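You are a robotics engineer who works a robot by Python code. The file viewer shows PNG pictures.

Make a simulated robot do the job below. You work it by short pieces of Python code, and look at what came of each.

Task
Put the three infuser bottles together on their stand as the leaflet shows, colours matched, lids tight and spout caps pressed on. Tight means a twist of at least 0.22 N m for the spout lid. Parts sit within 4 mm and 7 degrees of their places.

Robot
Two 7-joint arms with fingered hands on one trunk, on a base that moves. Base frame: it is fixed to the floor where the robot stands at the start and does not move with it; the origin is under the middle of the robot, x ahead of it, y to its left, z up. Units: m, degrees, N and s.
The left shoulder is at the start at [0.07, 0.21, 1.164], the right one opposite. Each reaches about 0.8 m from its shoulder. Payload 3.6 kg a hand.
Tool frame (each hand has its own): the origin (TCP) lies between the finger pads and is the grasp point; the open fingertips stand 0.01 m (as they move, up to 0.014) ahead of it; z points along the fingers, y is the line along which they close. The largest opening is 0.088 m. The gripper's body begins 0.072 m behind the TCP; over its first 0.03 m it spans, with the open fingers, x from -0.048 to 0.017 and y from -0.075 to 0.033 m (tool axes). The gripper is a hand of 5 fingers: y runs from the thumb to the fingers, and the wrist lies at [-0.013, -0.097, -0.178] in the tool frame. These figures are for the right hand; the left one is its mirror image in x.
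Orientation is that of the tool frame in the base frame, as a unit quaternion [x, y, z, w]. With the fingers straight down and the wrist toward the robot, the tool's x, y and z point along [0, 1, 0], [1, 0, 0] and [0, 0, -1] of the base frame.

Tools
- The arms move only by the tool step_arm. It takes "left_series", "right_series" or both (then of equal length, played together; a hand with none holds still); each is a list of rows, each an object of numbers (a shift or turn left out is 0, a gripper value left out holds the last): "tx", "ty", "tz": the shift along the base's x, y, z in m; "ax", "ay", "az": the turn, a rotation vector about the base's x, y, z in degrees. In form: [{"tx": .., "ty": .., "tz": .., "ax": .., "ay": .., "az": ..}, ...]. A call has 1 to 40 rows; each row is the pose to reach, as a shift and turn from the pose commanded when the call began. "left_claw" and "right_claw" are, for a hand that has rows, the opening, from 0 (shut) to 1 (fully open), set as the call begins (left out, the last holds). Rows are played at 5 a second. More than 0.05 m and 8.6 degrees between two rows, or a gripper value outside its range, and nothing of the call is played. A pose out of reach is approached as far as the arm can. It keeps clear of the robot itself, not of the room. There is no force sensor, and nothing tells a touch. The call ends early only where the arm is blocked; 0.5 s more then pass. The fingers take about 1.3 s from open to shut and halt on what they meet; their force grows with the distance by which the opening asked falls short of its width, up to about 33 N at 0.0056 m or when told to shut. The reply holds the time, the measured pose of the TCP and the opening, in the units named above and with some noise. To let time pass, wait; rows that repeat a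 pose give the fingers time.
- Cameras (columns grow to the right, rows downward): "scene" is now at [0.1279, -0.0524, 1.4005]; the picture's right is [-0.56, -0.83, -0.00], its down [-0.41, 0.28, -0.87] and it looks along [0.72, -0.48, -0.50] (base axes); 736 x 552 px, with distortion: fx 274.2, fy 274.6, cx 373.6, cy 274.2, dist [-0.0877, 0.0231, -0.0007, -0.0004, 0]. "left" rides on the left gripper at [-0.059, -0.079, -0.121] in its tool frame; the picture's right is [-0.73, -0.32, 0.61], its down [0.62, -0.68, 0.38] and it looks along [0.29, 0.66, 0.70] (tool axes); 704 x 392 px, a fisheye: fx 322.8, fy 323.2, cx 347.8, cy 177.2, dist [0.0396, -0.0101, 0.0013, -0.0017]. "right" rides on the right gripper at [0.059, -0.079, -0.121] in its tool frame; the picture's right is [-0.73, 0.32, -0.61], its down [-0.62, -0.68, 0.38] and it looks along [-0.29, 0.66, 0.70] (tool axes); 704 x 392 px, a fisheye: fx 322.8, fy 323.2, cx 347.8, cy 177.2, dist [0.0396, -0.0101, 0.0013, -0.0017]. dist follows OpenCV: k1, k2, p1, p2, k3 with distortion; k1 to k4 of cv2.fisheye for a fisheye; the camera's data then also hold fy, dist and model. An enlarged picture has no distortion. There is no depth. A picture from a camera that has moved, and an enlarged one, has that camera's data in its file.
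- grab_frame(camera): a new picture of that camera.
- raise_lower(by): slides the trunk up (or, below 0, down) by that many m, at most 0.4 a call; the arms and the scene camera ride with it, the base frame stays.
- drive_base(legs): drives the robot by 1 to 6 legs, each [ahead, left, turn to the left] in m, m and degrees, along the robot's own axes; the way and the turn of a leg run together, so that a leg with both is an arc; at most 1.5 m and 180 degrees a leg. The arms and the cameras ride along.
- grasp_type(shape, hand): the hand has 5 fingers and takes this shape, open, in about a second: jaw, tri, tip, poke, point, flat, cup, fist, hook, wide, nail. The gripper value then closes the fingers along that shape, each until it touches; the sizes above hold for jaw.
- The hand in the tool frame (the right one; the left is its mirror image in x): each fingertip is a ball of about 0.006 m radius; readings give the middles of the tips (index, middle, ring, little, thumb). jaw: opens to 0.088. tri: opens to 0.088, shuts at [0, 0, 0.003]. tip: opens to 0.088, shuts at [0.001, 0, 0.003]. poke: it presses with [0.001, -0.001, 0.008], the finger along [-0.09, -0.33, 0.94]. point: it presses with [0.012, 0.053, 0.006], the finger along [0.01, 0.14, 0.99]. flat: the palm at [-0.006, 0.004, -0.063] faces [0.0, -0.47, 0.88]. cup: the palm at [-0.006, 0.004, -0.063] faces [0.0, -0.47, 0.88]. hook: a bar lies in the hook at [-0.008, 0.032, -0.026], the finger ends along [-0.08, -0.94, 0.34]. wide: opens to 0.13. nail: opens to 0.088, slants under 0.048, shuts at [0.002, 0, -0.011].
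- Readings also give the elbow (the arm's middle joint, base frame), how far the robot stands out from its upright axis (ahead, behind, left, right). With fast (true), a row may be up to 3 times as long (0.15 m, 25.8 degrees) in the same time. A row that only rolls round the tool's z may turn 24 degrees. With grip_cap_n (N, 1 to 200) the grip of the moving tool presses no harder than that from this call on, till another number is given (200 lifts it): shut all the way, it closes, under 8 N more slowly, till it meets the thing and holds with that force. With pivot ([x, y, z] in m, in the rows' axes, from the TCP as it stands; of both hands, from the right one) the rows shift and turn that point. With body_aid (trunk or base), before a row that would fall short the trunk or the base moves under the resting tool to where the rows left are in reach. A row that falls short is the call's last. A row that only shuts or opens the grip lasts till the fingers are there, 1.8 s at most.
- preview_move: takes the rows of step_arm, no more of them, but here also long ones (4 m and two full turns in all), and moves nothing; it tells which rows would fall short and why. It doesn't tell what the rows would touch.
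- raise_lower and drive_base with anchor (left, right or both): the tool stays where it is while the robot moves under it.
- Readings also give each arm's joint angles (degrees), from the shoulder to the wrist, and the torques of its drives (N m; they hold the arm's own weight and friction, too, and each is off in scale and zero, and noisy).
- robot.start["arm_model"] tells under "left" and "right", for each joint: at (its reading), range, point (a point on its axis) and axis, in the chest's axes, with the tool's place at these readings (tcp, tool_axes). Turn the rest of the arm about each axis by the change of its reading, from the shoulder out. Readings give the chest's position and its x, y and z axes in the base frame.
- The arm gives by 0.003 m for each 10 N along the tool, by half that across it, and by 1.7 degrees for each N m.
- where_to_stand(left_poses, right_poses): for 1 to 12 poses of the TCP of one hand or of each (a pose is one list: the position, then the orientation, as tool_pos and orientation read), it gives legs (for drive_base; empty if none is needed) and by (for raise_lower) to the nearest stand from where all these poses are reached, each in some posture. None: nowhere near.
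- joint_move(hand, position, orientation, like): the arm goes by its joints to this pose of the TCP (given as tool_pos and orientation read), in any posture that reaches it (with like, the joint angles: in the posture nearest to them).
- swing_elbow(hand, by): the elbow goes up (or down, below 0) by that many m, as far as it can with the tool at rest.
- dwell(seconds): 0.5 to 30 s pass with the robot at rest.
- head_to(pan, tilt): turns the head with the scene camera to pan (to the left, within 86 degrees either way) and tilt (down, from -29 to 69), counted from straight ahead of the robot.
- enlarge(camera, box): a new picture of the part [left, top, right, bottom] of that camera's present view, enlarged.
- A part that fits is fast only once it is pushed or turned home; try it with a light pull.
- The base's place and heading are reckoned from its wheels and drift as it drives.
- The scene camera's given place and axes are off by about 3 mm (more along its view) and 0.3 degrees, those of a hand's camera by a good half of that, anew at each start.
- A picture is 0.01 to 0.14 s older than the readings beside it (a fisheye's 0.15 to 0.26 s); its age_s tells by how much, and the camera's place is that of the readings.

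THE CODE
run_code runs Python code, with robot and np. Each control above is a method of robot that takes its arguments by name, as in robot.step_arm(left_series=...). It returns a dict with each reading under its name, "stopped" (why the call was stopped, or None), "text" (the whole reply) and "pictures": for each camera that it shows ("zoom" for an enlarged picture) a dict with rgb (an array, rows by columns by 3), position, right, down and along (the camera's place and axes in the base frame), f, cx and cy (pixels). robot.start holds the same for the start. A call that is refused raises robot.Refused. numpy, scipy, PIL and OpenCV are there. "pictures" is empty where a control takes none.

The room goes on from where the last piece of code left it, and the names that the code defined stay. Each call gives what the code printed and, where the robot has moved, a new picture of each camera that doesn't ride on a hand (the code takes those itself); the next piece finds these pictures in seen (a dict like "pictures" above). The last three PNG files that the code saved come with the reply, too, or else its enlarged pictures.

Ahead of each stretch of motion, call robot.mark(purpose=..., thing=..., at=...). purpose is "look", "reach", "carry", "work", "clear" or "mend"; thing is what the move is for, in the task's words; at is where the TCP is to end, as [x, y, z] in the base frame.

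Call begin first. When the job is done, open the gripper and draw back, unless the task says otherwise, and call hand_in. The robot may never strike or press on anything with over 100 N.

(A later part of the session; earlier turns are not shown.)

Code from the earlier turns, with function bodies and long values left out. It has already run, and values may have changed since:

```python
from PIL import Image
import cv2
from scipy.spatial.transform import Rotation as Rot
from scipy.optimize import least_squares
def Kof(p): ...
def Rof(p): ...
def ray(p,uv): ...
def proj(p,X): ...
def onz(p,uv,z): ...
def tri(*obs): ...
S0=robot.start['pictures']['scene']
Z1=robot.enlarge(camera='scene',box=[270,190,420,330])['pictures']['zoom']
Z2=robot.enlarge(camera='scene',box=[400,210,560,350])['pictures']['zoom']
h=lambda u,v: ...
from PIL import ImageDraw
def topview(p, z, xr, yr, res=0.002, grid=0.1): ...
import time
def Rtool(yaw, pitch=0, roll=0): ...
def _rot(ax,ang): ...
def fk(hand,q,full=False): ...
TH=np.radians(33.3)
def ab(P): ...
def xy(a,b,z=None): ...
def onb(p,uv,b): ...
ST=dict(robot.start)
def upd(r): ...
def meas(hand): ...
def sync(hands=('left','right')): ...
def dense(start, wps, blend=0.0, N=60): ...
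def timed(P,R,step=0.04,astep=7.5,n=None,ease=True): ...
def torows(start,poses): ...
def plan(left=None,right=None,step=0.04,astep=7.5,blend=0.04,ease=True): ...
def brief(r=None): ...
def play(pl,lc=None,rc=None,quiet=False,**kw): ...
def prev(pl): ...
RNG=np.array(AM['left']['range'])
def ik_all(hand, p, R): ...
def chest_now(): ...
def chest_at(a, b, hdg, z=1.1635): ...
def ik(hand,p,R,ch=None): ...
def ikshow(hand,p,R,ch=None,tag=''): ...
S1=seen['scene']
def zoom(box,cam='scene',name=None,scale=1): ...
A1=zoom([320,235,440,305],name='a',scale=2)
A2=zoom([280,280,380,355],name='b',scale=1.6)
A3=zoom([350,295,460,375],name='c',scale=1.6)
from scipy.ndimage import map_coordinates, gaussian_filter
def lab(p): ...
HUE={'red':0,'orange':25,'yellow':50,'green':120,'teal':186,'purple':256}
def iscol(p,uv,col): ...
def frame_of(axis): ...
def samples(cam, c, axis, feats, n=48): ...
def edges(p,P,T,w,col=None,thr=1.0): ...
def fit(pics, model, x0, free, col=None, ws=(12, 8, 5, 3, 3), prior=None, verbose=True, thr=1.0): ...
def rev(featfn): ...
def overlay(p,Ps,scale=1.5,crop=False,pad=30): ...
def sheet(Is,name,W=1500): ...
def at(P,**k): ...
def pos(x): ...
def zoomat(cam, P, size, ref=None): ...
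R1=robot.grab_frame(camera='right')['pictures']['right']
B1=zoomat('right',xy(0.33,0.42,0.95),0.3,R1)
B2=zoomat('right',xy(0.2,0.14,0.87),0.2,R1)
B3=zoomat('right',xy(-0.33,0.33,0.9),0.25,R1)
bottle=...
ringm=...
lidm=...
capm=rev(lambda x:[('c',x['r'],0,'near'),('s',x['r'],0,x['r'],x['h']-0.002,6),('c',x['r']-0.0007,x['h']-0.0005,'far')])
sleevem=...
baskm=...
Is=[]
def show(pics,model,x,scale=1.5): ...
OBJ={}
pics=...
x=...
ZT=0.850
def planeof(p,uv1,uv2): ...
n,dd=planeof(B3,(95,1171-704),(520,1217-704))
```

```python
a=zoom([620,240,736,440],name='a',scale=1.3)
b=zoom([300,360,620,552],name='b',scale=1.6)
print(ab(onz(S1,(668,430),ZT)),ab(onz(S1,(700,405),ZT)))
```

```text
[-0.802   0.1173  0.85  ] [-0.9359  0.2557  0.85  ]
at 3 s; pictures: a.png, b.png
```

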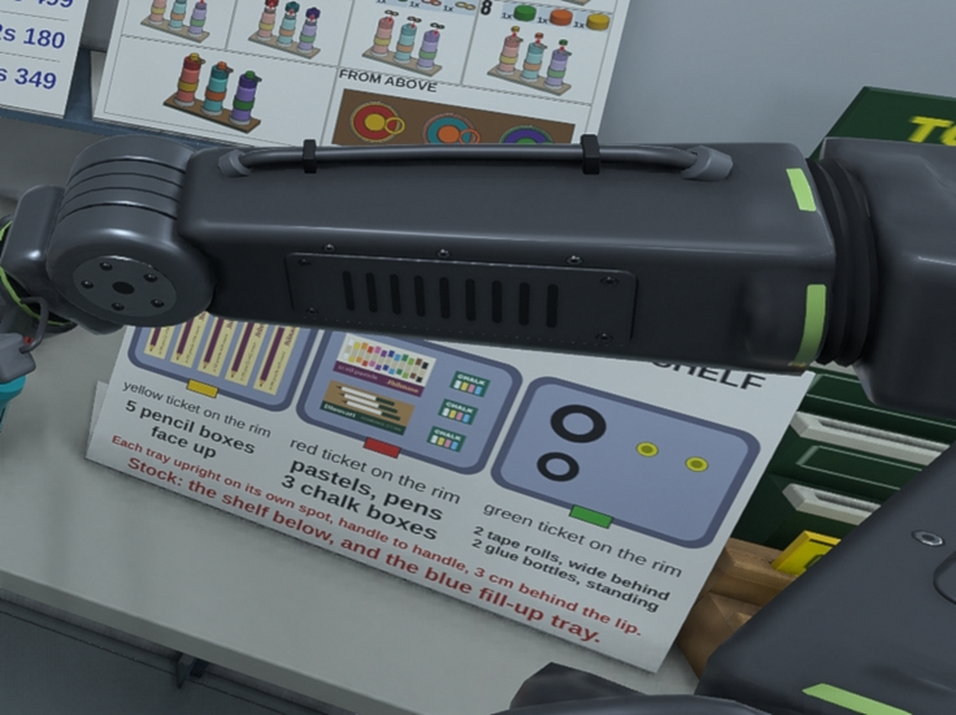

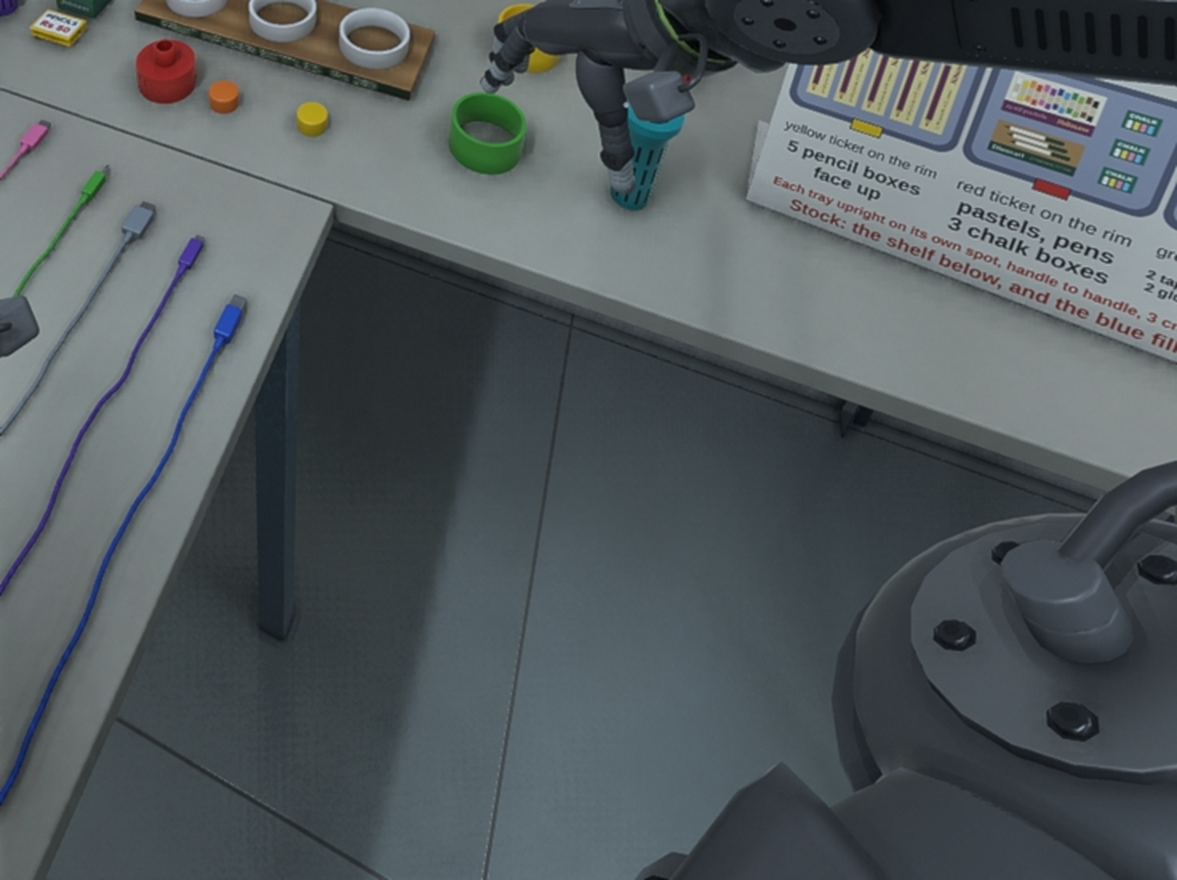

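```python
# room boxes: a0,a1,b0,b1,z0,z1
BOX={'table':(-1.6,0.62,0,0.63,0.82,ZT),'table2':(0.005,0.62,-1.4,0,0.82,ZT),'wallB':(-2,1,0.62,0.9,0,3),'wallA':(0.612,0.9,-2,1,0,3),
 'shelf':(-0.85,0.002,0.415,0.63,1.078,1.098),'bracket':(-0.018,-0.004,0.585,0.63,ZT,1.08),'signs1':(-0.78,-0.03,0.455,0.63,1.09,1.19),'signs2':(-0.78,-0.03,0.485,0.63,1.19,1.28),'signs3':(-0.78,-0.03,0.52,0.63,1.28,1.38),
 'rack':(-1.4,-0.85,0.3,0.63,ZT,1.3),'scanner':(0.43,0.6,-0.09,0.0,ZT,1.06),'devices':(0.36,0.62,-1.2,-0.02,ZT,1.0),'display':(0.42,0.62,-1.2,-0.12,ZT,1.08),
 'chalk':(0.36,0.425,0.08,0.195,ZT,0.88),'stand':(-0.035,0.325,0.165,0.28,ZT,0.867)}
# board: a tent from its left end to its right end
BRD=dict(p0=np.array([-0.377,0.229]),p1=np.array([-0.81,0.178]),hw=0.062,top=1.118)
CYL={'red bottle':(0.352,0.525,0.035,ZT,1.047),'teal bottle':(0.165,0.531,0.035,ZT,1.047),'purple bottle':(0.387,0.39,0.035,ZT,1.047),
 'yellow sleeve':(-0.137,0.304,0.037,ZT,0.891),'orange sleeve':(0.06,0.545,0.037,ZT,0.891),'green sleeve':(-0.118,0.135,0.037,ZT,0.891),
 'red basket':(-0.306,0.332,0.028,ZT,0.968),'teal basket':(-0.263,0.128,0.028,ZT,0.968),'purple basket':(0.487,0.128,0.028,ZT,0.968),
 'red lid':(0.231,0.089,0.033,ZT,0.906),'purple lid':(0.466,0.243,0.033,ZT,0.906),'teal lid':(0.558,0.463,0.033,ZT,0.906),
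 'orange cap':(0.158,0.086,0.017,ZT,0.869),'yellow cap':(0.058,0.093,0.017,ZT,0.869),'green cap':(-0.203,0.5,0.017,ZT,0.869),
 'ringR':(0.261,0.228,0.04,ZT,0.889),'ringT':(0.146,0.227,0.04,ZT,0.889),'ringP':(0.031,0.226,0.04,ZT,0.889)}
def clear_pts(P,r,skip=(),cyl=None):
    # P in room coordinates; returns smallest gap, its obstacle and the index of the ball
    best=(9,None,0)
    def take(d,n):
        nonlocal best
        d=d-r; i=d.argmin()
        if d[i]<best[0]: best=(float(d[i]),n,int(i))
    for n,b in BOX.items():
        if n in skip: continue
        q=np.maximum(np.array(b[0::2])-P,P-np.array(b[1::2])); take(np.linalg.norm(np.maximum(q,0),axis=1)+np.minimum(q.max(1),0),n)
    for n,c in (cyl or CYL).items():
        if n in skip: continue
        q=np.c_[np.hypot(P[:,0]-c[0],P[:,1]-c[1])-c[2],np.maximum(c[3]-P[:,2],P[:,2]-c[4])]; take(np.linalg.norm(np.maximum(q,0),axis=1)+np.minimum(q.max(1),0),n)
    e=BRD['p1']-BRD['p0'];L=np.linalg.norm(e);e=e/L; d=P[:,:2]-BRD['p0']; s=d@e; t=np.abs(d@np.array([-e[1],e[0]])); H=BRD['top']-ZT
    v=np.array([BRD['hw'],-H]); w=np.c_[t,P[:,2]-BRD['top']]; k=np.clip(w@v/(v@v),0,1); dd=np.linalg.norm(w-np.outer(k,v),axis=1)
    dd=np.where((w[:,1]<0)&(t<-w[:,1]*BRD['hw']/H),0,dd)
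    take(np.hypot(dd,np.maximum(0,np.maximum(-s,s-L))),'board')
    return best
def seg(p,q,r0,r1,n): 
    t=np.linspace(0,1,n); return np.c_[np.array(p)+np.outer(t,np.array(q)-np.array(p)),r0+(r1-r0)*t]
def handballs(hand,w=0.088):
    y=w/2+0.006; B=[];N=[]
    def add(n,b): B.append(b);N.extend([n]*len(b))
    for x,dz in((0.005,0),(-0.009,0),(-0.023,-0.002),(-0.036,-0.015)):
        add('finger',seg((x,y,0.003+dz),(x*1.02,0.25*0.05+0.75*y+0.004,-0.035+dz/2),0.006,0.009,4)); add('finger',seg((x*1.02,0.25*0.05+0.75*y+0.004,-0.035+dz/2),(x*1.02,0.02,-0.08),0.009,0.012,4))
    add('thumb',seg((0,-y,0.003),(0,-0.5*y-0.02,-0.045),0.006,0.011,5)); add('thumb',seg((0,-0.5*y-0.02,-0.05),(0,-0.05,-0.1),0.014,0.022,4))
    for x in(-0.028,-0.002): add('palm',seg((x,0.005,-0.088),(x,-0.05,-0.125),0.02,0.024,4))
    add('wrist',seg((-0.013,-0.055,-0.125),(-0.013,-0.097,-0.178),0.034,0.047,4))
    add('cam',seg((0.062,-0.087,-0.13),(0.04,-0.095,-0.15),0.025,0.02,2))
    B=np.vstack(B)
    if hand=='left': B[:,0]*=-1
    return B,N
def bodyballs(hand,q,ch,w=0.088):
    p,R,P,A=fk(hand,q,True); B,N=handballs(hand,w); H=np.c_[B[:,:3]@R.T+p,B[:,3]]
    up=seg(P[1],P[3],0.06,0.052,7); fo=np.vstack([seg(P[3],P[4],0.052,0.047,3),seg(P[4],P[5],0.047,0.042,6)])
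    X=np.vstack([H,up,fo]); X[:,:3]=X[:,:3]@ch[1].T+ch[0]
    return X,N+['upper']*7+['fore']*9
def gap(hand,q,ch=None,w=0.088,skip=(),cyl=None,nofing=False):
    X,N=bodyballs(hand,q,ch or chest_now(),w); P=ab(X[:,:3])
    if nofing:
        k=np.array([n not in('finger','thumb') for n in N]); P=P[k];X=X[k];N=[n for n,kk in zip(N,k) if kk]
    g,n,i=clear_pts(P,X[:,3],skip,cyl); return g,n,N[i]
def RT(yaw,pitch=0,tilt=0):
    # yaw: heading of tool y (thumb to fingers), degrees left of facing the bottle table; tilt: about tool y, >0 swings the wrist to the left of tool y
    return Rot.from_euler('z',np.degrees(TH)-90+yaw,degrees=True)*Rot.from_euler('x',-tilt,degrees=True)*Rtool(0,pitch)
print(RT(56.7,0,30).apply([0,0,-1]))
def best(hand,P,R,ch,skip=(),cyl=None,w=0.088,nofing=True,sub=3):
    sol,d=ik(hand,P,R,ch); out=[]
    cp,cR=ch
    for s in sol[::sub]:
        e=cR.T@(s[8:]-cp)
        if s[0]>150 and False: continue
        g=gap(hand,s[:7],ch,w,skip,cyl,nofing); out.append((min(s[7]/500,g[0]),s,g))
    if not out: return None,d
    return max(out,key=lambda o:o[0]),d
def scan(hand,P,ch,yaws,tilts=(0,),pitch=0,skip=(),cyl=None,w=0.088,tag='',nofing=True):
    print(tag,hand)
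    for t in tilts:
        s=''
        for y in yaws:
            b,d=best(hand,P,RT(y,pitch,t),ch,skip,cyl,w,nofing)
            s+=' | %d: '%y+('-(%.2f)'%d if b is None else 'm%.0f g%.0f%s'%(b[1][7],b[2][0]*1000,(' '+b[2][1][:8]+'/'+b[2][2][:2]) if b[2][0]<0.03 else ''))
        print('  tilt',t,s)
chA=chest_at(-0.26,-0.01,0,1.363)
for n in('purple bottle','red bottle','teal bottle'):
    c=CYL[n]; scan('left',xy(c[0],c[1],1.035),chA,range(-30,121,30),skip=(n,),tag=n)
for n in('ringR','ringT','ringP'):
    c=CYL[n]; scan('left',xy(c[0],c[1],1.055),chA,range(-60,151,30),tag=n)
    scan('right',xy(c[0],c[1],1.055),chA,range(-60,151,30),tag=n)
for z in(1.16,1.2,1.25):
    scan('left',xy(0.558,0.463,0.88),chest_at(-0.26,-0.01,0,z),range(60,131,15),(-40,-55),skip=('teal lid','purple bottle'),tag='teal lid %.2f'%z)
    scan('left',xy(0.558,0.463,0.88),chest_at(-0.26,-0.01,0,z),range(-10,60,15),(-40,-55),skip=('teal lid','purple bottle'),tag='teal lid %.2f'%z)
    scan('left',xy(0.558,0.463,0.88),chest_at(-0.26,-0.01,0,z),range(90,140,15),(40,55),skip=('teal lid','purple bottle'),tag='teal lid %.2f'%z)
```

```text
[0.    0.5   0.866]
purple bottle left
  tilt 0  | -30: m22 g102 | 0: m44 g107 | 30: m52 g108 | 60: m41 g111 | 90: m32 g98 | 120: m33 g94
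red bottle left
  tilt 0  | -30: -(0.62) | 0: m38 g71 | 30: m40 g72 | 60: m31 g61 | 90: m5 g9 wallB/ca | 120: -(0.61)
teal bottle left
  tilt 0  | -30: m26 g51 | 0: m33 g64 | 30: m31 g66 | 60: m14 g54 | 90: m5 g2 wallB/ca | 120: m0 g-33 wallB/ca
ringR left
  tilt 0  | -60: m32 g153 | -30: m28 g152 | 0: m25 g158 | 30: m15 g169 | 60: m10 g172 | 90: m11 g168 | 120: m19 g107 | 150: m21 g106
ringR right
  tilt 0  | -60: -(0.83) | -30: -(0.78) | 0: -(0.73) | 30: -(0.69) | 60: -(0.67) | 90: -(0.67) | 120: -(0.70) | 150: -(0.75)
ringT left
  tilt 0  | -60: m22 g208 | -30: m13 g216 | 0: m3 g219 | 30: -(0.22) | 60: -(0.21) | 90: -(0.23) | 120: m5 g136 | 150: m14 g147
ringT right
  tilt 0  | -60: -(0.71) | -30: -(0.67) | 0: -(0.62) | 30: -(0.58) | 60: -(0.56) | 90: -(0.56) | 120: -(0.60) | 150: -(0.65)
ringP left
  tilt 0  | -60: m2 g153 | -30: -(0.21) | 0: -(0.17) | 30: -(0.16) | 60: -(0.17) | 90: -(0.20) | 120: m1 g102 | 150: m8 g102
ringP right
  tilt 0  | -60: -(0.60) | -30: -(0.56) | 0: -(0.51) | 30: -(0.47) | 60: m3 g65 | 90: m6 g51 | 120: m4 g88 | 150: -(0.55)
teal lid 1.16 left
  tilt -40  | 60: -(0.66) | 75: -(0.70) | 90: -(0.73) | 105: -(0.77) | 120: -(0.80)
  tilt -55  | 60: -(0.68) | 75: -(0.72) | 90: -(0.76) | 105: -(0.80) | 120: -(0.84)
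teal lid 1.16 left
  tilt -40  | -10: -(0.61) | 5: -(0.60) | 20: -(0.60) | 35: -(0.62) | 50: -(0.64)
  tilt -55  | -10: m16 g30 table/ca | 5: m19 g30 table/ca | 20: m24 g30 table/ca | 35: -(0.62) | 50: -(0.65)
teal lid 1.16 left
  tilt 40  | 90: -(0.60) | 105: m29 g46 | 120: m25 g54 | 135: -(0.61)
  tilt 55  | 90: m14 g27 purple l/wr | 105: m20 g37 | 120: m20 g38 | 135: m18 g24 red bott/wr
teal lid 1.20 left
  tilt -40  | 60: -(0.67) | 75: -(0.71) | 90: -(0.74) | 105: -(0.78) | 120: -(0.81)
  tilt -55  | 60: -(0.69) | 75: -(0.73) | 90: -(0.77) | 105: -(0.81) | 120: -(0.85)
teal lid 1.20 left
  tilt -40  | -10: -(0.62) | 5: -(0.61) | 20: -(0.62) | 35: -(0.63) | 50: -(0.65)
  tilt -55  | -10: -(0.60) | 5: m16 g30 table/ca | 20: -(0.61) | 35: -(0.63) | 50: -(0.66)
teal lid 1.20 left
  tilt 40  | 90: -(0.61) | 105: -(0.60) | 120: -(0.61) | 135: -(0.62)
  tilt 55  | 90: -(0.61) | 105: m21 g37 | 120: m24 g38 | 135: -(0.61)
teal lid 1.25 left
  tilt -40  | 60: -(0.69) | 75: -(0.72) | 90: -(0.75) | 105: -(0.79) | 120: -(0.82)
  tilt -55  | 60: -(0.71) | 75: -(0.75) | 90: -(0.79) | 105: -(0.83) | 120: -(0.86)
teal lid 1.25 left
  tilt -40  | -10: -(0.64) | 5: -(0.63) | 20: -(0.63) | 35: -(0.64) | 50: -(0.67)
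  tilt -55  | -10: -(0.62) | 5: -(0.62) | 20: -(0.63) | 35: -(0.65) | 50: -(0.68)
teal lid 1.25 left
  tilt 40  | 90: -(0.63) | 105: -(0.62) | 120: -(0.62) | 135: -(0.64)
  tilt 55  | 90: -(0.63) | 105: -(0.62) | 120: -(0.62) | 135: -(0.63)
at 3 s; pictures: none, as the robot has not moved
```

```python
def basegap(a,b,hdg):
    t=np.radians(hdg); f=np.array([np.sin(t),np.cos(t)]); l=np.array([np.cos(t),-np.sin(t)]); g=9
    for da in(-0.018,0.018):
        for db in(-0.018,0.018):
            d=np.array([0.036+da-a,-0.04+db-b]); q=np.abs([d@f,d@l])-0.232+0.06; g=min(g,np.linalg.norm(np.maximum(q,0))+min(q.max(),0)-0.06)
    return g
for st in[(-0.255,-0.12,0),(-0.27,-0.08,15),(-0.30,-0.05,30)]:
    print('=====',st,basegap(*st))
    ch=chest_at(*st,1.30)
    for n in('purple bottle','red bottle','teal bottle'):
        c=CYL[n]; scan('left',xy(c[0],c[1],1.0),ch,range(60,136,25),(45,70),skip=(n,),tag=n)
    for n in('ringR','ringT','ringP'):
        c=CYL[n]; scan('left',xy(c[0],c[1],1.02),ch,range(60,136,25),(45,70),tag=n)
```

```text
===== (-0.255, -0.12, 0) 0.04100000000000001
purple bottle left
  tilt 45  | 60: m65 g126 | 85: m42 g129 | 110: m28 g127 | 135: m25 g100
  tilt 70  | 60: m41 g73 | 85: m48 g91 | 110: m39 g84 | 135: m29 g91
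red bottle left
  tilt 45  | 60: m2 g-9 purple b/pa | 85: m5 g5 purple b/pa | 110: m29 g28 purple b/pa | 135: -(0.62)
  tilt 70  | 60: -(0.60) | 85: m5 g-5 purple b/pa | 110: m26 g24 purple b/pa | 135: -(0.62)
teal bottle left
  tilt 45  | 60: m44 g94 | 85: m19 g38 | 110: m7 g-14 shelf/wr | 135: m2 g-27 shelf/wr
  tilt 70  | 60: m56 g99 | 85: m34 g60 | 110: m14 g-12 shelf/wr | 135: m3 g-19 shelf/fo
ringR left
  tilt 45  | 60: m24 g142 | 85: m14 g121 | 110: m11 g139 | 135: m7 g144
  tilt 70  | 60: m34 g82 | 85: m21 g100 | 110: m16 g98 | 135: m15 g99
ringT left
  tilt 45  | 60: m5 g124 | 85: -(0.24) | 110: m2 g126 | 135: -(0.30)
  tilt 70  | 60: m15 g103 | 85: m7 g109 | 110: m8 g124 | 135: m5 g102
ringP left
  tilt 45  | 60: -(0.21) | 85: -(0.21) | 110: m1 g132 | 135: -(0.31)
  tilt 70  | 60: m3 g124 | 85: m2 g125 | 110: m10 g109 | 135: -(0.34)
===== (-0.27, -0.08, 15) 0.0311751333553055
purple bottle left
  tilt 45  | 60: m60 g126 | 85: m43 g129 | 110: m26 g127 | 135: m20 g100
  tilt 70  | 60: m43 g73 | 85: m52 g91 | 110: m42 g81 | 135: m28 g99
red bottle left
  tilt 45  | 60: -(0.60) | 85: m7 g5 purple b/pa | 110: m21 g28 purple b/pa | 135: -(0.64)
  tilt 70  | 60: -(0.62) | 85: m8 g-5 purple b/pa | 110: m17 g24 purple b/pa | 135: -(0.63)
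teal bottle left
  tilt 45  | 60: m46 g94 | 85: m19 g39 | 110: m7 g-14 shelf/wr | 135: -(0.60)
  tilt 70  | 60: m54 g99 | 85: m34 g60 | 110: m13 g-12 shelf/wr | 135: -(0.60)
ringR left
  tilt 45  | 60: m26 g140 | 85: m17 g138 | 110: m10 g97 | 135: m4 g90
  tilt 70  | 60: m36 g82 | 85: m23 g100 | 110: m19 g99 | 135: m15 g99
ringT left
  tilt 45  | 60: m7 g106 | 85: m2 g110 | 110: m5 g123 | 135: -(0.32)
  tilt 70  | 60: m17 g103 | 85: m9 g109 | 110: m10 g124 | 135: m9 g100
ringP left
  tilt 45  | 60: -(0.22) | 85: -(0.22) | 110: m2 g125 | 135: -(0.33)
  tilt 70  | 60: m5 g124 | 85: m4 g125 | 110: m11 g109 | 135: m1 g65
===== (-0.3, -0.05, 30) 0.03010101186979522
purple bottle left
  tilt 45  | 60: m35 g126 | 85: m51 g130 | 110: m29 g131 | 135: m20 g100
  tilt 70  | 60: -(0.61) | 85: m54 g91 | 110: m38 g99 | 135: m26 g114
red bottle left
  tilt 45  | 60: -(0.65) | 85: -(0.62) | 110: -(0.63) | 135: -(0.68)
  tilt 70  | 60: -(0.66) | 85: -(0.62) | 110: -(0.62) | 135: -(0.67)
teal bottle left
  tilt 45  | 60: m48 g94 | 85: m21 g39 | 110: m2 g-14 shelf/wr | 135: -(0.63)
  tilt 70  | 60: m47 g99 | 85: m32 g60 | 110: m20 g-12 shelf/wr | 135: -(0.63)
ringR left
  tilt 45  | 60: m36 g144 | 85: m26 g141 | 110: m12 g103 | 135: m4 g97
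  tilt 70  | 60: m46 g82 | 85: m31 g101 | 110: m27 g99 | 135: m17 g99
ringT left
  tilt 45  | 60: m15 g118 | 85: m9 g116 | 110: m7 g115 | 135: -(0.35)
  tilt 70  | 60: m24 g103 | 85: m15 g109 | 110: m16 g122 | 135: m12 g94
ringP left
  tilt 45  | 60: m1 g142 | 85: m1 g148 | 110: m5 g110 | 135: -(0.34)
  tilt 70  | 60: m10 g124 | 85: m7 g125 | 110: m14 g109 | 135: m4 g57
at 3 s; pictures: none, as the robot has not moved
```

```python
robot.mark(purpose='reach',thing='purple bottle',at=xy(0.387,0.39,1.04).tolist())
r=upd(robot.drive_base(legs=[[0.193,-0.230,-56.6]])); sync()
def basenow():
    x,y,hd=ST['robot x, y, heading']; return (*np.round(ab([x,y]),4),round(hd-(np.degrees(TH)-90),2))
print(ST['robot x, y, heading'],basenow(),r['stopped'])
r=upd(robot.head_to(pan=20,tilt=52)); brief()
```

```text
[0.0587, -0.2781, -55.9] (np.float64(-0.3604), np.float64(-0.4336), np.float64(0.8)) None
t 8.6 stopped=None
 left p [ 0.2986 -0.6867  1.1071] err(mm) [-0.1  1.9 -0.2] aerr [-0.1 -0.  -0. ] w 0.0877 q [102, 12, -117, 112, 54, -72, 111] elb [ 0.47 -0.45  1.41]
 right p [-0.0904 -0.8271  1.1672] err(mm) [1.1 1.5 1.1] aerr [-0.1  0.1  0. ] w 0.0875 q [44, 115, -60, 130, 76, -35, 31] elb [-0.35 -0.56  1.45]
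at 9 s; pictures: scene
```

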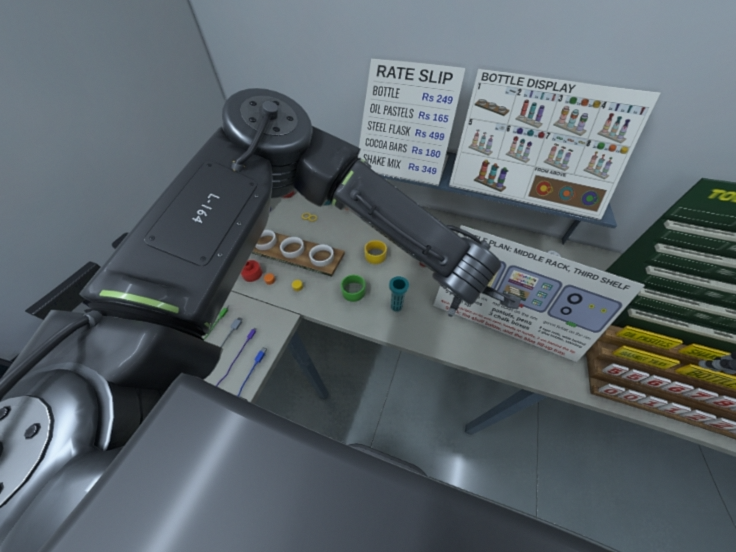

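```python
S2=seen['scene']
print(S2['position'],ab(S2['position']))
print('leg2 foot',ab(onz(S2,(467,431),0)),'leg1 foot',ab(onz(S2,(326,399),0)),'corner',ab(onz(S2,(301,314),ZT)),'edge',ab(onz(S2,(700,445),ZT)))
cp,cR=chest_now()
for dz in(0.06,0.09):
    print('chest edge',[np.round(cR.T@(onz(S2,uv,cp[2]+dz)-cp),3) for uv in[(183,374),(400,468),(660,548)]])
a=zoom([440,62,665,228],name='a',scale=2)
b=zoom([522,160,612,220],name='b',scale=1.6); LEAF=b
c=zoom([260,300,600,500],name='c',scale=1.4)
```

```text
[ 0.1454 -0.3685  1.5668] [-0.3376 -0.3104  1.5668]
leg2 foot [-0.7156  0.0426 -0.    ] leg1 foot [ 0.0344 -0.0615  0.    ] corner [ 0.0103 -0.0046  0.85  ] edge [-1.042   0.0011  0.85  ]
chest edge [array([0.128, 0.137, 0.06 ]), array([0.129, 0.017, 0.06 ]), array([ 0.137, -0.086,  0.06 ])]
chest edge [array([0.126, 0.114, 0.09 ]), array([0.127, 0.019, 0.09 ]), array([ 0.134, -0.062,  0.09 ])]
at 9 s; pictures: a.png, b.png, c.png
```

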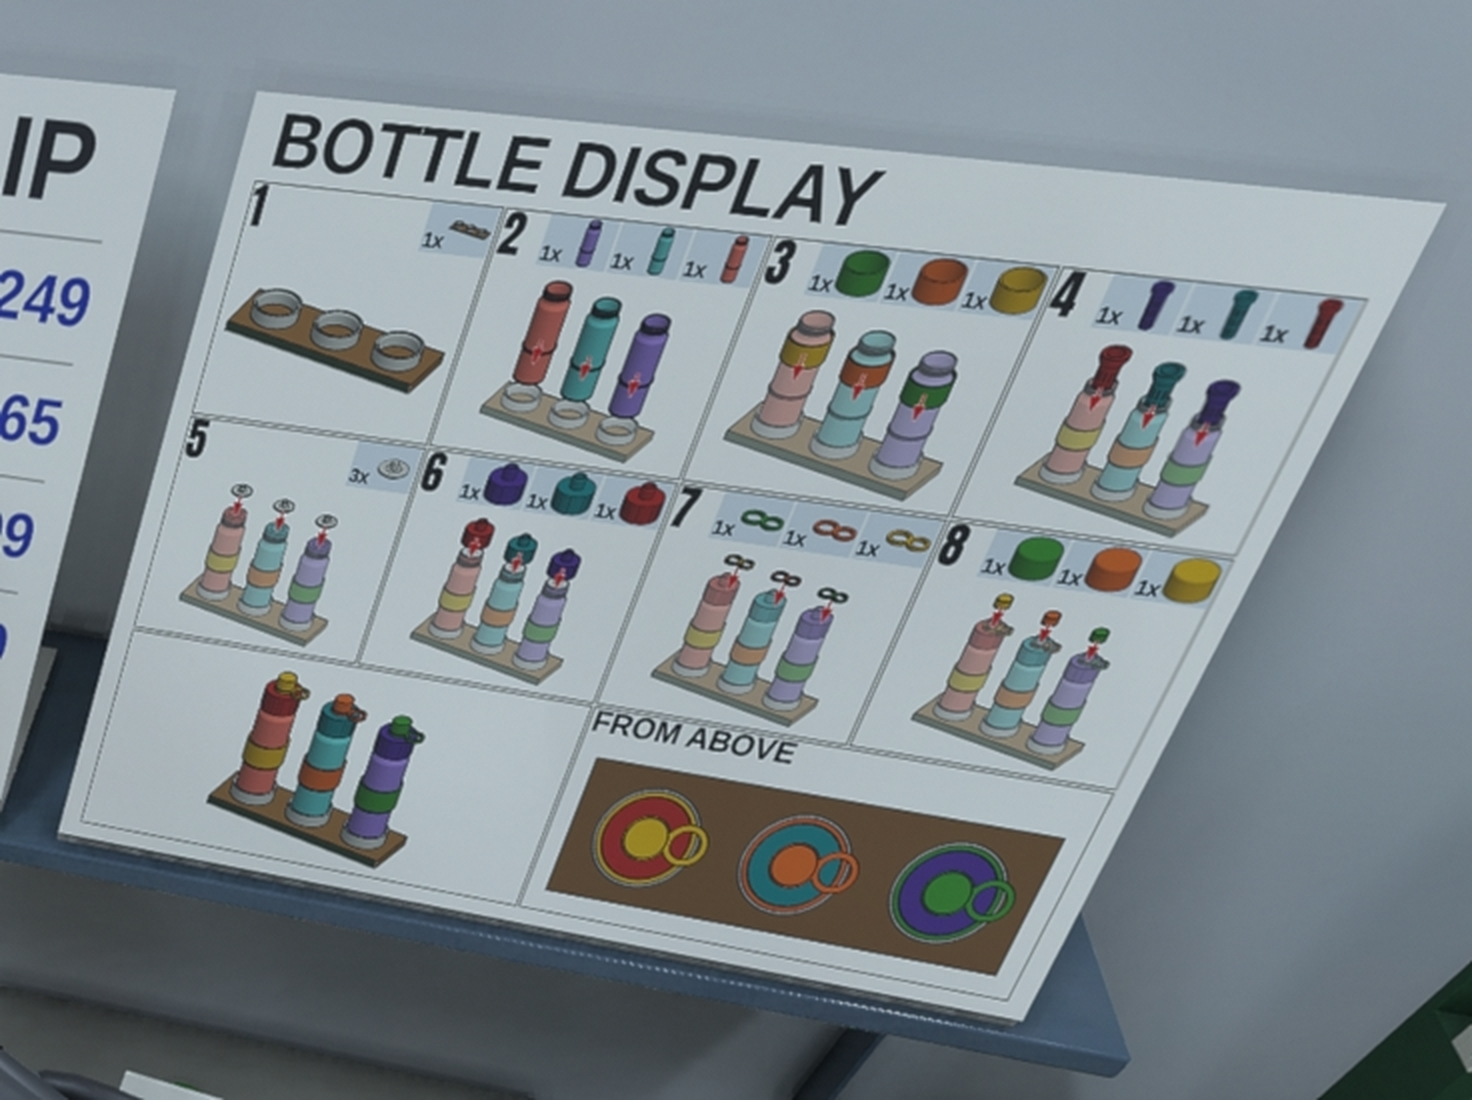

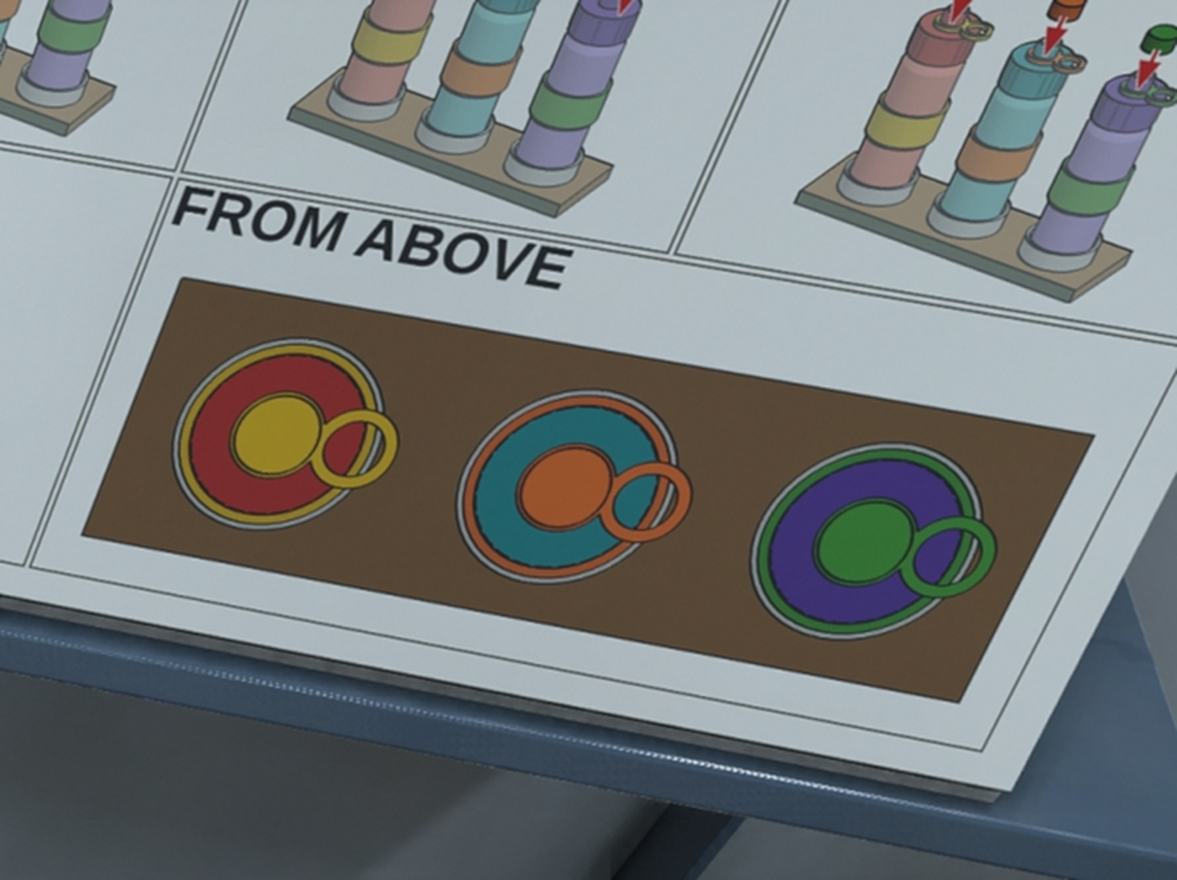

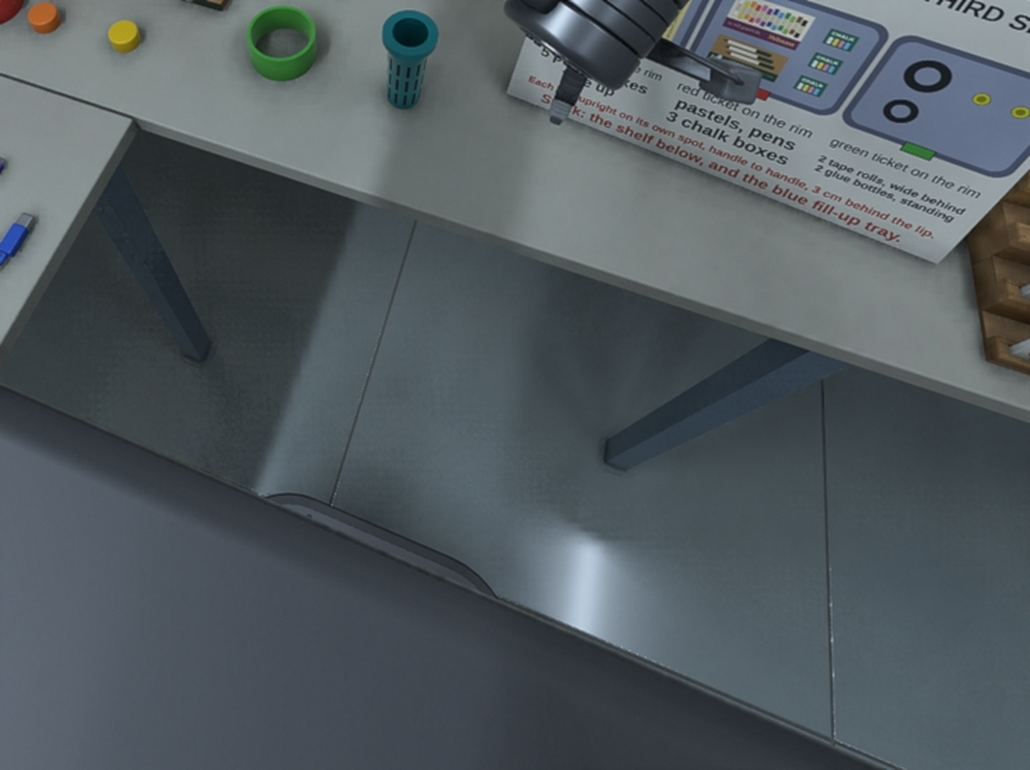

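```python
s16=lambda u,v:((u+.5)/1.6-.5,(v+.5)/1.6-.5)
cs=[onz(A2,s16(644,475),0.867),onz(A2,s16(789,307),0.867),onz(A3,s16(770,345),0.867),onz(A3,s16(693,534),0.867)]
print(ab(np.array(cs)),[np.linalg.norm(cs[i]-cs[(i+1)%4]) for i in range(4)])
src=np.float32([s16(181,277),s16(1094,436),s16(960,703),s16(81,535)]); k=4
dst=np.float32([[0,0],[360*k,0],[360*k,110*k],[0,110*k]])+20
Hm=cv2.getPerspectiveTransform(src,dst); im=cv2.warpPerspective(LEAF['rgb'],Hm,(360*k+40,110*k+40),flags=cv2.INTER_CUBIC)
Image.fromarray(im).save('a.png')
def track(hand,poses,q0=None,ch=None,W=None):
    # guess of the controller: least joint motion, with a push off the joint ends
    ch=ch or chest_now(); q=np.array(ST[hand+'_joint angles'] if q0 is None else q0,float); out=[]
    for p,R in poses:
        pc=ch[1].T@(np.array(p)-ch[0]); Rc=ch[1].T@R.as_matrix()
        for it in range(40):
            pp,RR,P,A=fk(hand,q,True); e=np.r_[pc-pp,Rot.from_matrix(Rc@RR.T).as_rotvec()*0.2]
            if np.linalg.norm(e)<1e-4: break
            J=np.vstack([np.cross(A,pp-P).T,A.T*0.2]); e2=e*min(1,0.015/np.linalg.norm(e)); w=np.ones(7) if W is None else np.array(W,float)
            for _ in range(3):
                dq=np.degrees(w*(J.T@np.linalg.solve((J*w)@J.T+1e-5*np.eye(6),e2)))
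                bad=((q+dq<RNG[:,0])|(q+dq>RNG[:,1]))&(w>1e-5)
                if not bad.any(): break
                w=np.where(bad,1e-6,w)
            q=np.clip(q+dq,RNG[:,0],RNG[:,1])
        out.append((q.copy(),np.linalg.norm(e)))
    return out
def check(pl,skip=(),w=0.088,q0=None,ch=None,held=None,nofing=False,cyl=None,full=False):
    res={}
    for hd,ps in pl.items():
        tr=track(hd,ps,q0.get(hd) if q0 else None,ch); G=[gap(hd,q,ch,w,skip,cyl,nofing) for q,e in tr]; i=int(np.argmin([g[0] for g in G]))
        M=[np.minimum(q-RNG[:,0],RNG[:,1]-q) for q,e in tr]; j=int(np.argmin([m.min() for m in M]))
        c=ch or chest_now(); E=fk(hd,tr[-1][0],True)[2][3]@c[1].T+c[0]
        print(hd,'rows',len(ps),'gap %.0f mm %s/%s row %d'%(G[i][0]*1000,G[i][1],G[i][2],i),'| margin %.0f j%d row %d'%(M[j].min(),M[j].argmin()+1,j),'| miss %.4f'%max(e for q,e in tr),'| end q',np.round(tr[-1][0]).astype(int).tolist(),'elbow',np.round(ab(E),2))
        if full:
            for g,(q,e) in zip(G,tr): print('   ',np.round(q).astype(int).tolist(),'%.0f %s/%s'%(g[0]*1000,g[1],g[2]))
        if held:
            hb=np.array(held[hd]) if hd in held else None
            if hb is not None:
                H=[clear_pts(ab(R.apply(hb[:,:3])+p),hb[:,3],skip,cyl) for p,R in ps]; i=int(np.argmin([g[0] for g in H])); print('   held gap %.0f %s row %d'%(H[i][0]*1000,H[i][1],i))
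        res[hd]=tr[-1][0]
    return res
# left hand to the left front; then how it goes on from the stand at the leg
sync()
a0,b0,h0=basenow()
P1=xy(a0+0.42,b0+0.42,1.15)
pl=plan(left=[(xy(a0+0.2,b0+0.48,1.13),RT(0)),(P1,RT(5))]); q=check(pl); prev(pl)
chA1=chest_at(-0.255,-0.12,0,1.363)
P1b=xy(-0.255+0.42,-0.12+0.42,1.15)
D=dense((P1b,RT(5)),[(xy(0.387,0.39,1.10),RT(30)),(xy(0.387,0.39,1.035),RT(30))],0.03); q2=check({'left':timed(*D)},q0=q,ch=chA1,skip=('purple bottle',))
for yaw in(-60,-45,-30,-15):
    D=dense((xy(0.387,0.39,1.035),RT(30)),[(xy(0.387,0.39,1.11),RT(30)),(xy(0.031,0.226,1.11),RT(yaw)),(xy(0.031,0.226,1.055),RT(yaw))],0.03); q3=check({'left':timed(*D)},q0=q2,ch=chA1,skip=('purple bottle',))
```

```text
[[ 0.317   0.167   0.867 ]
 [ 0.3161  0.2761  0.867 ]
 [-0.0302  0.2748  0.867 ]
 [-0.0298  0.1661  0.867 ]] [np.float64(0.10903957432957016), np.float64(0.3462569483003234), np.float64(0.10871888690359136), np.float64(0.3468151396753933)]
left rows 13 gap 127 mm board/finger row 0 | margin 8 j3 row 9 | miss 0.0001 | end q [131, 103, -133, 123, 63, -60, 33] elbow [ 0.15 -0.39  1.32]
every row is in reach
left fingertips at the last pose, as now bent (base frame): [[0.667, -0.439, 1.149], [0.678, -0.431, 1.148], [0.689, -0.422, 1.151], [0.698, -0.412, 1.167], [0.609, -0.358, 1.15]]
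left rows 9 gap 62 mm red bottle/finger row 8 | margin 3 j3 row 5 | miss 0.0001 | end q [100, 69, -143, 59, 102, -21, 23] elbow [0.24 0.07 1.36]
left rows 16 gap 65 mm red bottle/finger row 0 | margin 1 j3 row 14 | miss 0.0001 | end q [119, 94, -146, 127, 94, -38, -36] elbow [ 0.26 -0.04  1.34]
left rows 15 gap 64 mm red bottle/finger row 0 | margin 2 j3 row 13 | miss 0.0001 | end q [118, 98, -145, 132, 74, -36, -9] elbow [ 0.26 -0.06  1.33]
left rows 14 gap 64 mm red bottle/finger row 0 | margin 1 j3 row 13 | miss 0.0001 | end q [117, 99, -146, 137, 51, -38, 22] elbow [ 0.26 -0.07  1.33]
left rows 14 gap 64 mm red bottle/finger row 0 | margin 0 j4 row 11 | miss 0.0027 | end q [111, 96, -144, 141, 32, -45, 53] elbow [ 0.26 -0.06  1.34]
at 9 s; pictures: scene, a.png
```

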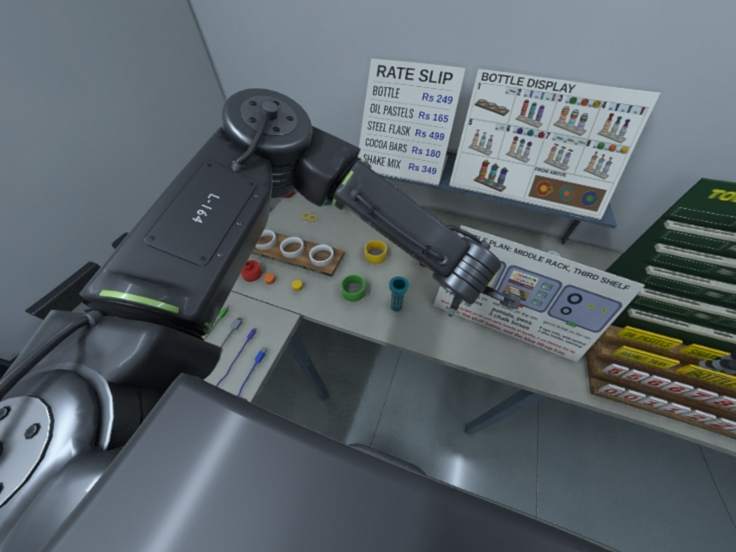

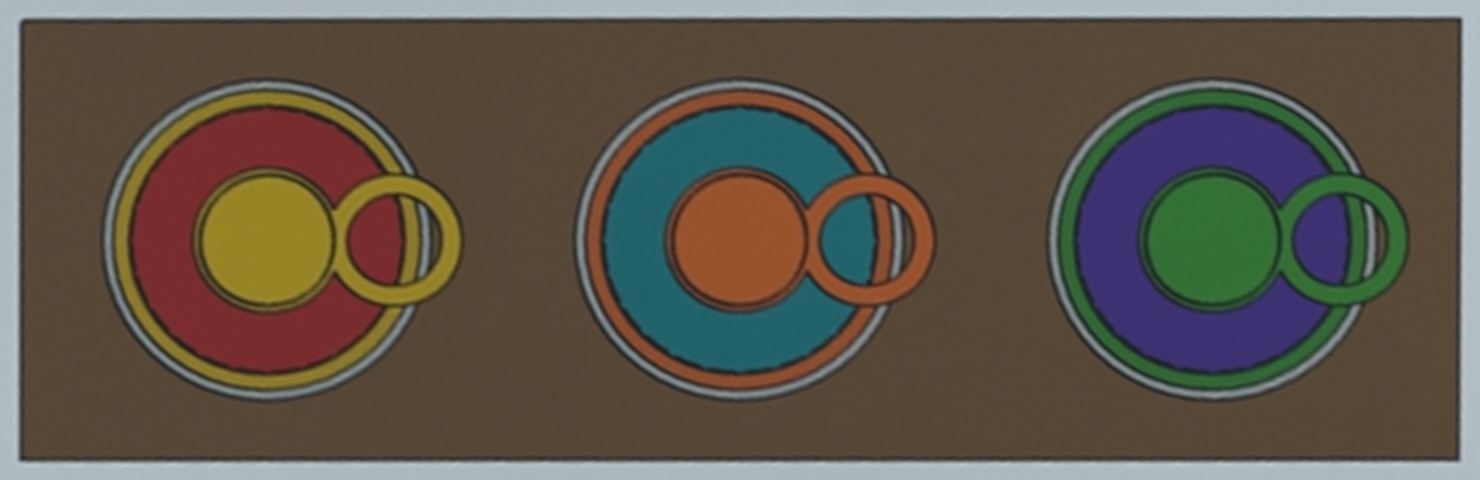

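```python
robot.mark(purpose='reach',thing='purple bottle',at=xy(0.387,0.39,1.04).tolist())
r=upd(robot.grasp_type(shape='tri',hand='left')); print(ST['left_fingertips'],ST['left_width'])
r=play(pl)
a0,b0,h0=basenow(); t=np.radians(h0); da,db=-0.262-a0,-0.12-b0
r=upd(robot.drive_base(legs=[[da*np.sin(t)+db*np.cos(t),da*np.cos(t)-db*np.sin(t),0]])); sync(); print(basenow(),r['stopped'])
r=upd(robot.head_to(pan=33,tilt=52)); brief()
L1=robot.grab_frame(camera='left')['pictures']['left'];R2=robot.grab_frame(camera='right')['pictures']['right']
sheet([Image.fromarray(p['rgb']) for p in (L1,R2)],'a')
```

```text
[[-0.0072, 0.049, 0.002], [0.007, 0.0504, 0.0037], [0.0204, -0.0055, -0.0432], [0.03, -0.0084, -0.0471], [-0.0005, -0.0497, 0.0018]] 0.0865
t 13.3 stopped=None
 left p [ 0.6395 -0.3948  1.1503] err(mm) [-0.8  3.7  0.3] aerr [ 0.   0.3 -0. ] w 0.0865 q [113, 101, -116, 124, 64, -57, 35] elb [ 0.51 -0.03  1.34]
 right p [-0.0909 -0.8268  1.1676] err(mm) [-0.5  0.3  0.4] aerr [0. 0. 0.] w 0.0875 q [44, 114, -60, 129, 76, -35, 31] elb [-0.35 -0.56  1.44]
(np.float64(-0.2656), np.float64(-0.1213), np.float64(1.3)) None
t 17.3 stopped=None
 left p [ 0.8955 -0.5935  1.1512] err(mm) [ 0.5 -0.8  0.4] aerr [0. 0. 0.] w 0.0865 q [113, 101, -116, 124, 64, -57, 34] elb [ 0.76 -0.23  1.34]
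 right p [ 0.1705 -1.0335  1.1681] err(mm) [-1.1  1.6  0.7] aerr [-0.1 -0.   0. ] w 0.0875 q [44, 114, -60, 129, 76, -35, 31] elb [-0.1  -0.77  1.45]
at 17 s; pictures: scene, a.png
```

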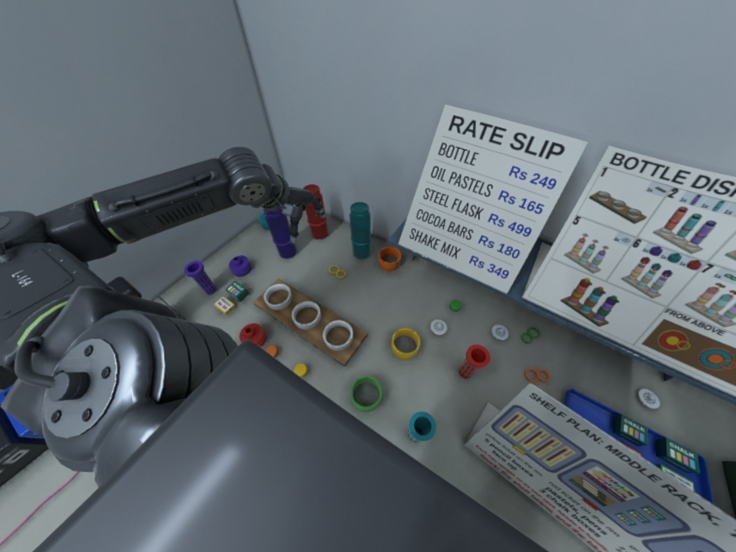

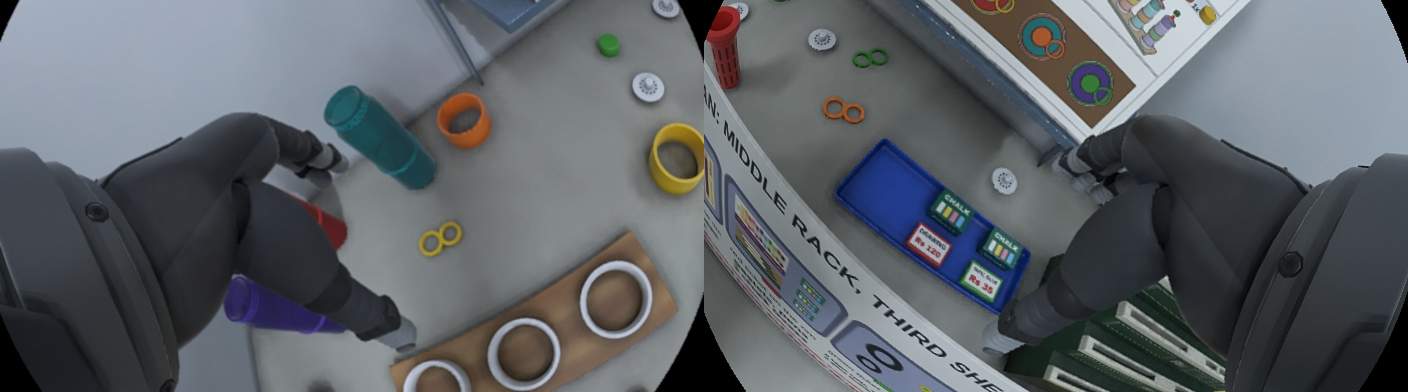

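```python
for cam in('scene','left'):
    A_=[robot.grab_frame(camera=cam) for i in range(5)]
    print(A_[0].keys())
    print(cam,np.array([np.r_[a['pictures'][cam]['position'],a['pictures'][cam]['along'],a['pictures'][cam]['right']] for a in A_]))
S3=robot.grab_frame(camera='scene')['pictures']['scene']
for n,uv in [('disc3',(649,398)),('disc2',(500,332)),('disc1',(438,327)),('oteth',(536,376)),('gteth',(530,335)),('tray',(568,391)),('tray2',(705,460)),('bracket',(666,380)),('ringP',(338,333))]: print(n,ab(onz(S3,uv,ZT+0.004)))
T0=time.time()
z1=zoom([250,270,375,365]);print(time.time()-T0,z1['position'],z1['along'])
sheet([Image.fromarray(z1['rgb']),Image.fromarray(zoom([420,285,560,390])['rgb']),Image.fromarray(zoom([560,360,720,480])['rgb']),Image.fromarray(zoom([300,190,420,285])['rgb'])],'a')
```

```text
dict_keys(['stopped', 'text', 'taken', 'pictures'])
scene [[ 0.409  -0.555   1.5661  0.5687 -0.2349 -0.7883 -0.3824 -0.924  -0.0006]
 [ 0.409  -0.555   1.5661  0.5687 -0.2349 -0.7883 -0.3824 -0.924  -0.0006]
 [ 0.409  -0.555   1.5661  0.5687 -0.2349 -0.7883 -0.3824 -0.924  -0.0006]
 [ 0.409  -0.555   1.5661  0.5687 -0.2349 -0.7883 -0.3824 -0.924  -0.0006]
 [ 0.409  -0.555   1.5661  0.5687 -0.2349 -0.7883 -0.3824 -0.924  -0.0006]]
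dict_keys(['stopped', 'text', 'taken', 'pictures'])
left [[ 0.8003 -0.5685  1.2719  0.6355 -0.3273 -0.6993 -0.7701 -0.2039 -0.6045]
 [ 0.8003 -0.5685  1.2719  0.6355 -0.3273 -0.6993 -0.7701 -0.2039 -0.6045]
 [ 0.8003 -0.5685  1.2719  0.6355 -0.3273 -0.6993 -0.7701 -0.2039 -0.6045]
 [ 0.8003 -0.5685  1.2719  0.6355 -0.3273 -0.6993 -0.7701 -0.2039 -0.6045]
 [ 0.8003 -0.5685  1.2719  0.6355 -0.3273 -0.6993 -0.7701 -0.2039 -0.6045]]
disc3 [-0.725  0.514  0.854]
disc2 [-0.3273  0.4797  0.854 ]
disc1 [-0.1691  0.3944  0.854 ]
oteth [-0.4527  0.4089  0.854 ]
gteth [-0.4055  0.5193  0.854 ]
tray [-0.5362  0.4156  0.854 ]
tray2 [-0.8326  0.4298  0.854 ]
bracket [-0.7638  0.5934  0.854 ]
ringP [0.0579 0.2181 0.854 ]
0.9808270931243896 [ 0.409  -0.555   1.5661] [ 0.5687 -0.2349 -0.7883]
at 17 s; pictures: a.png
```

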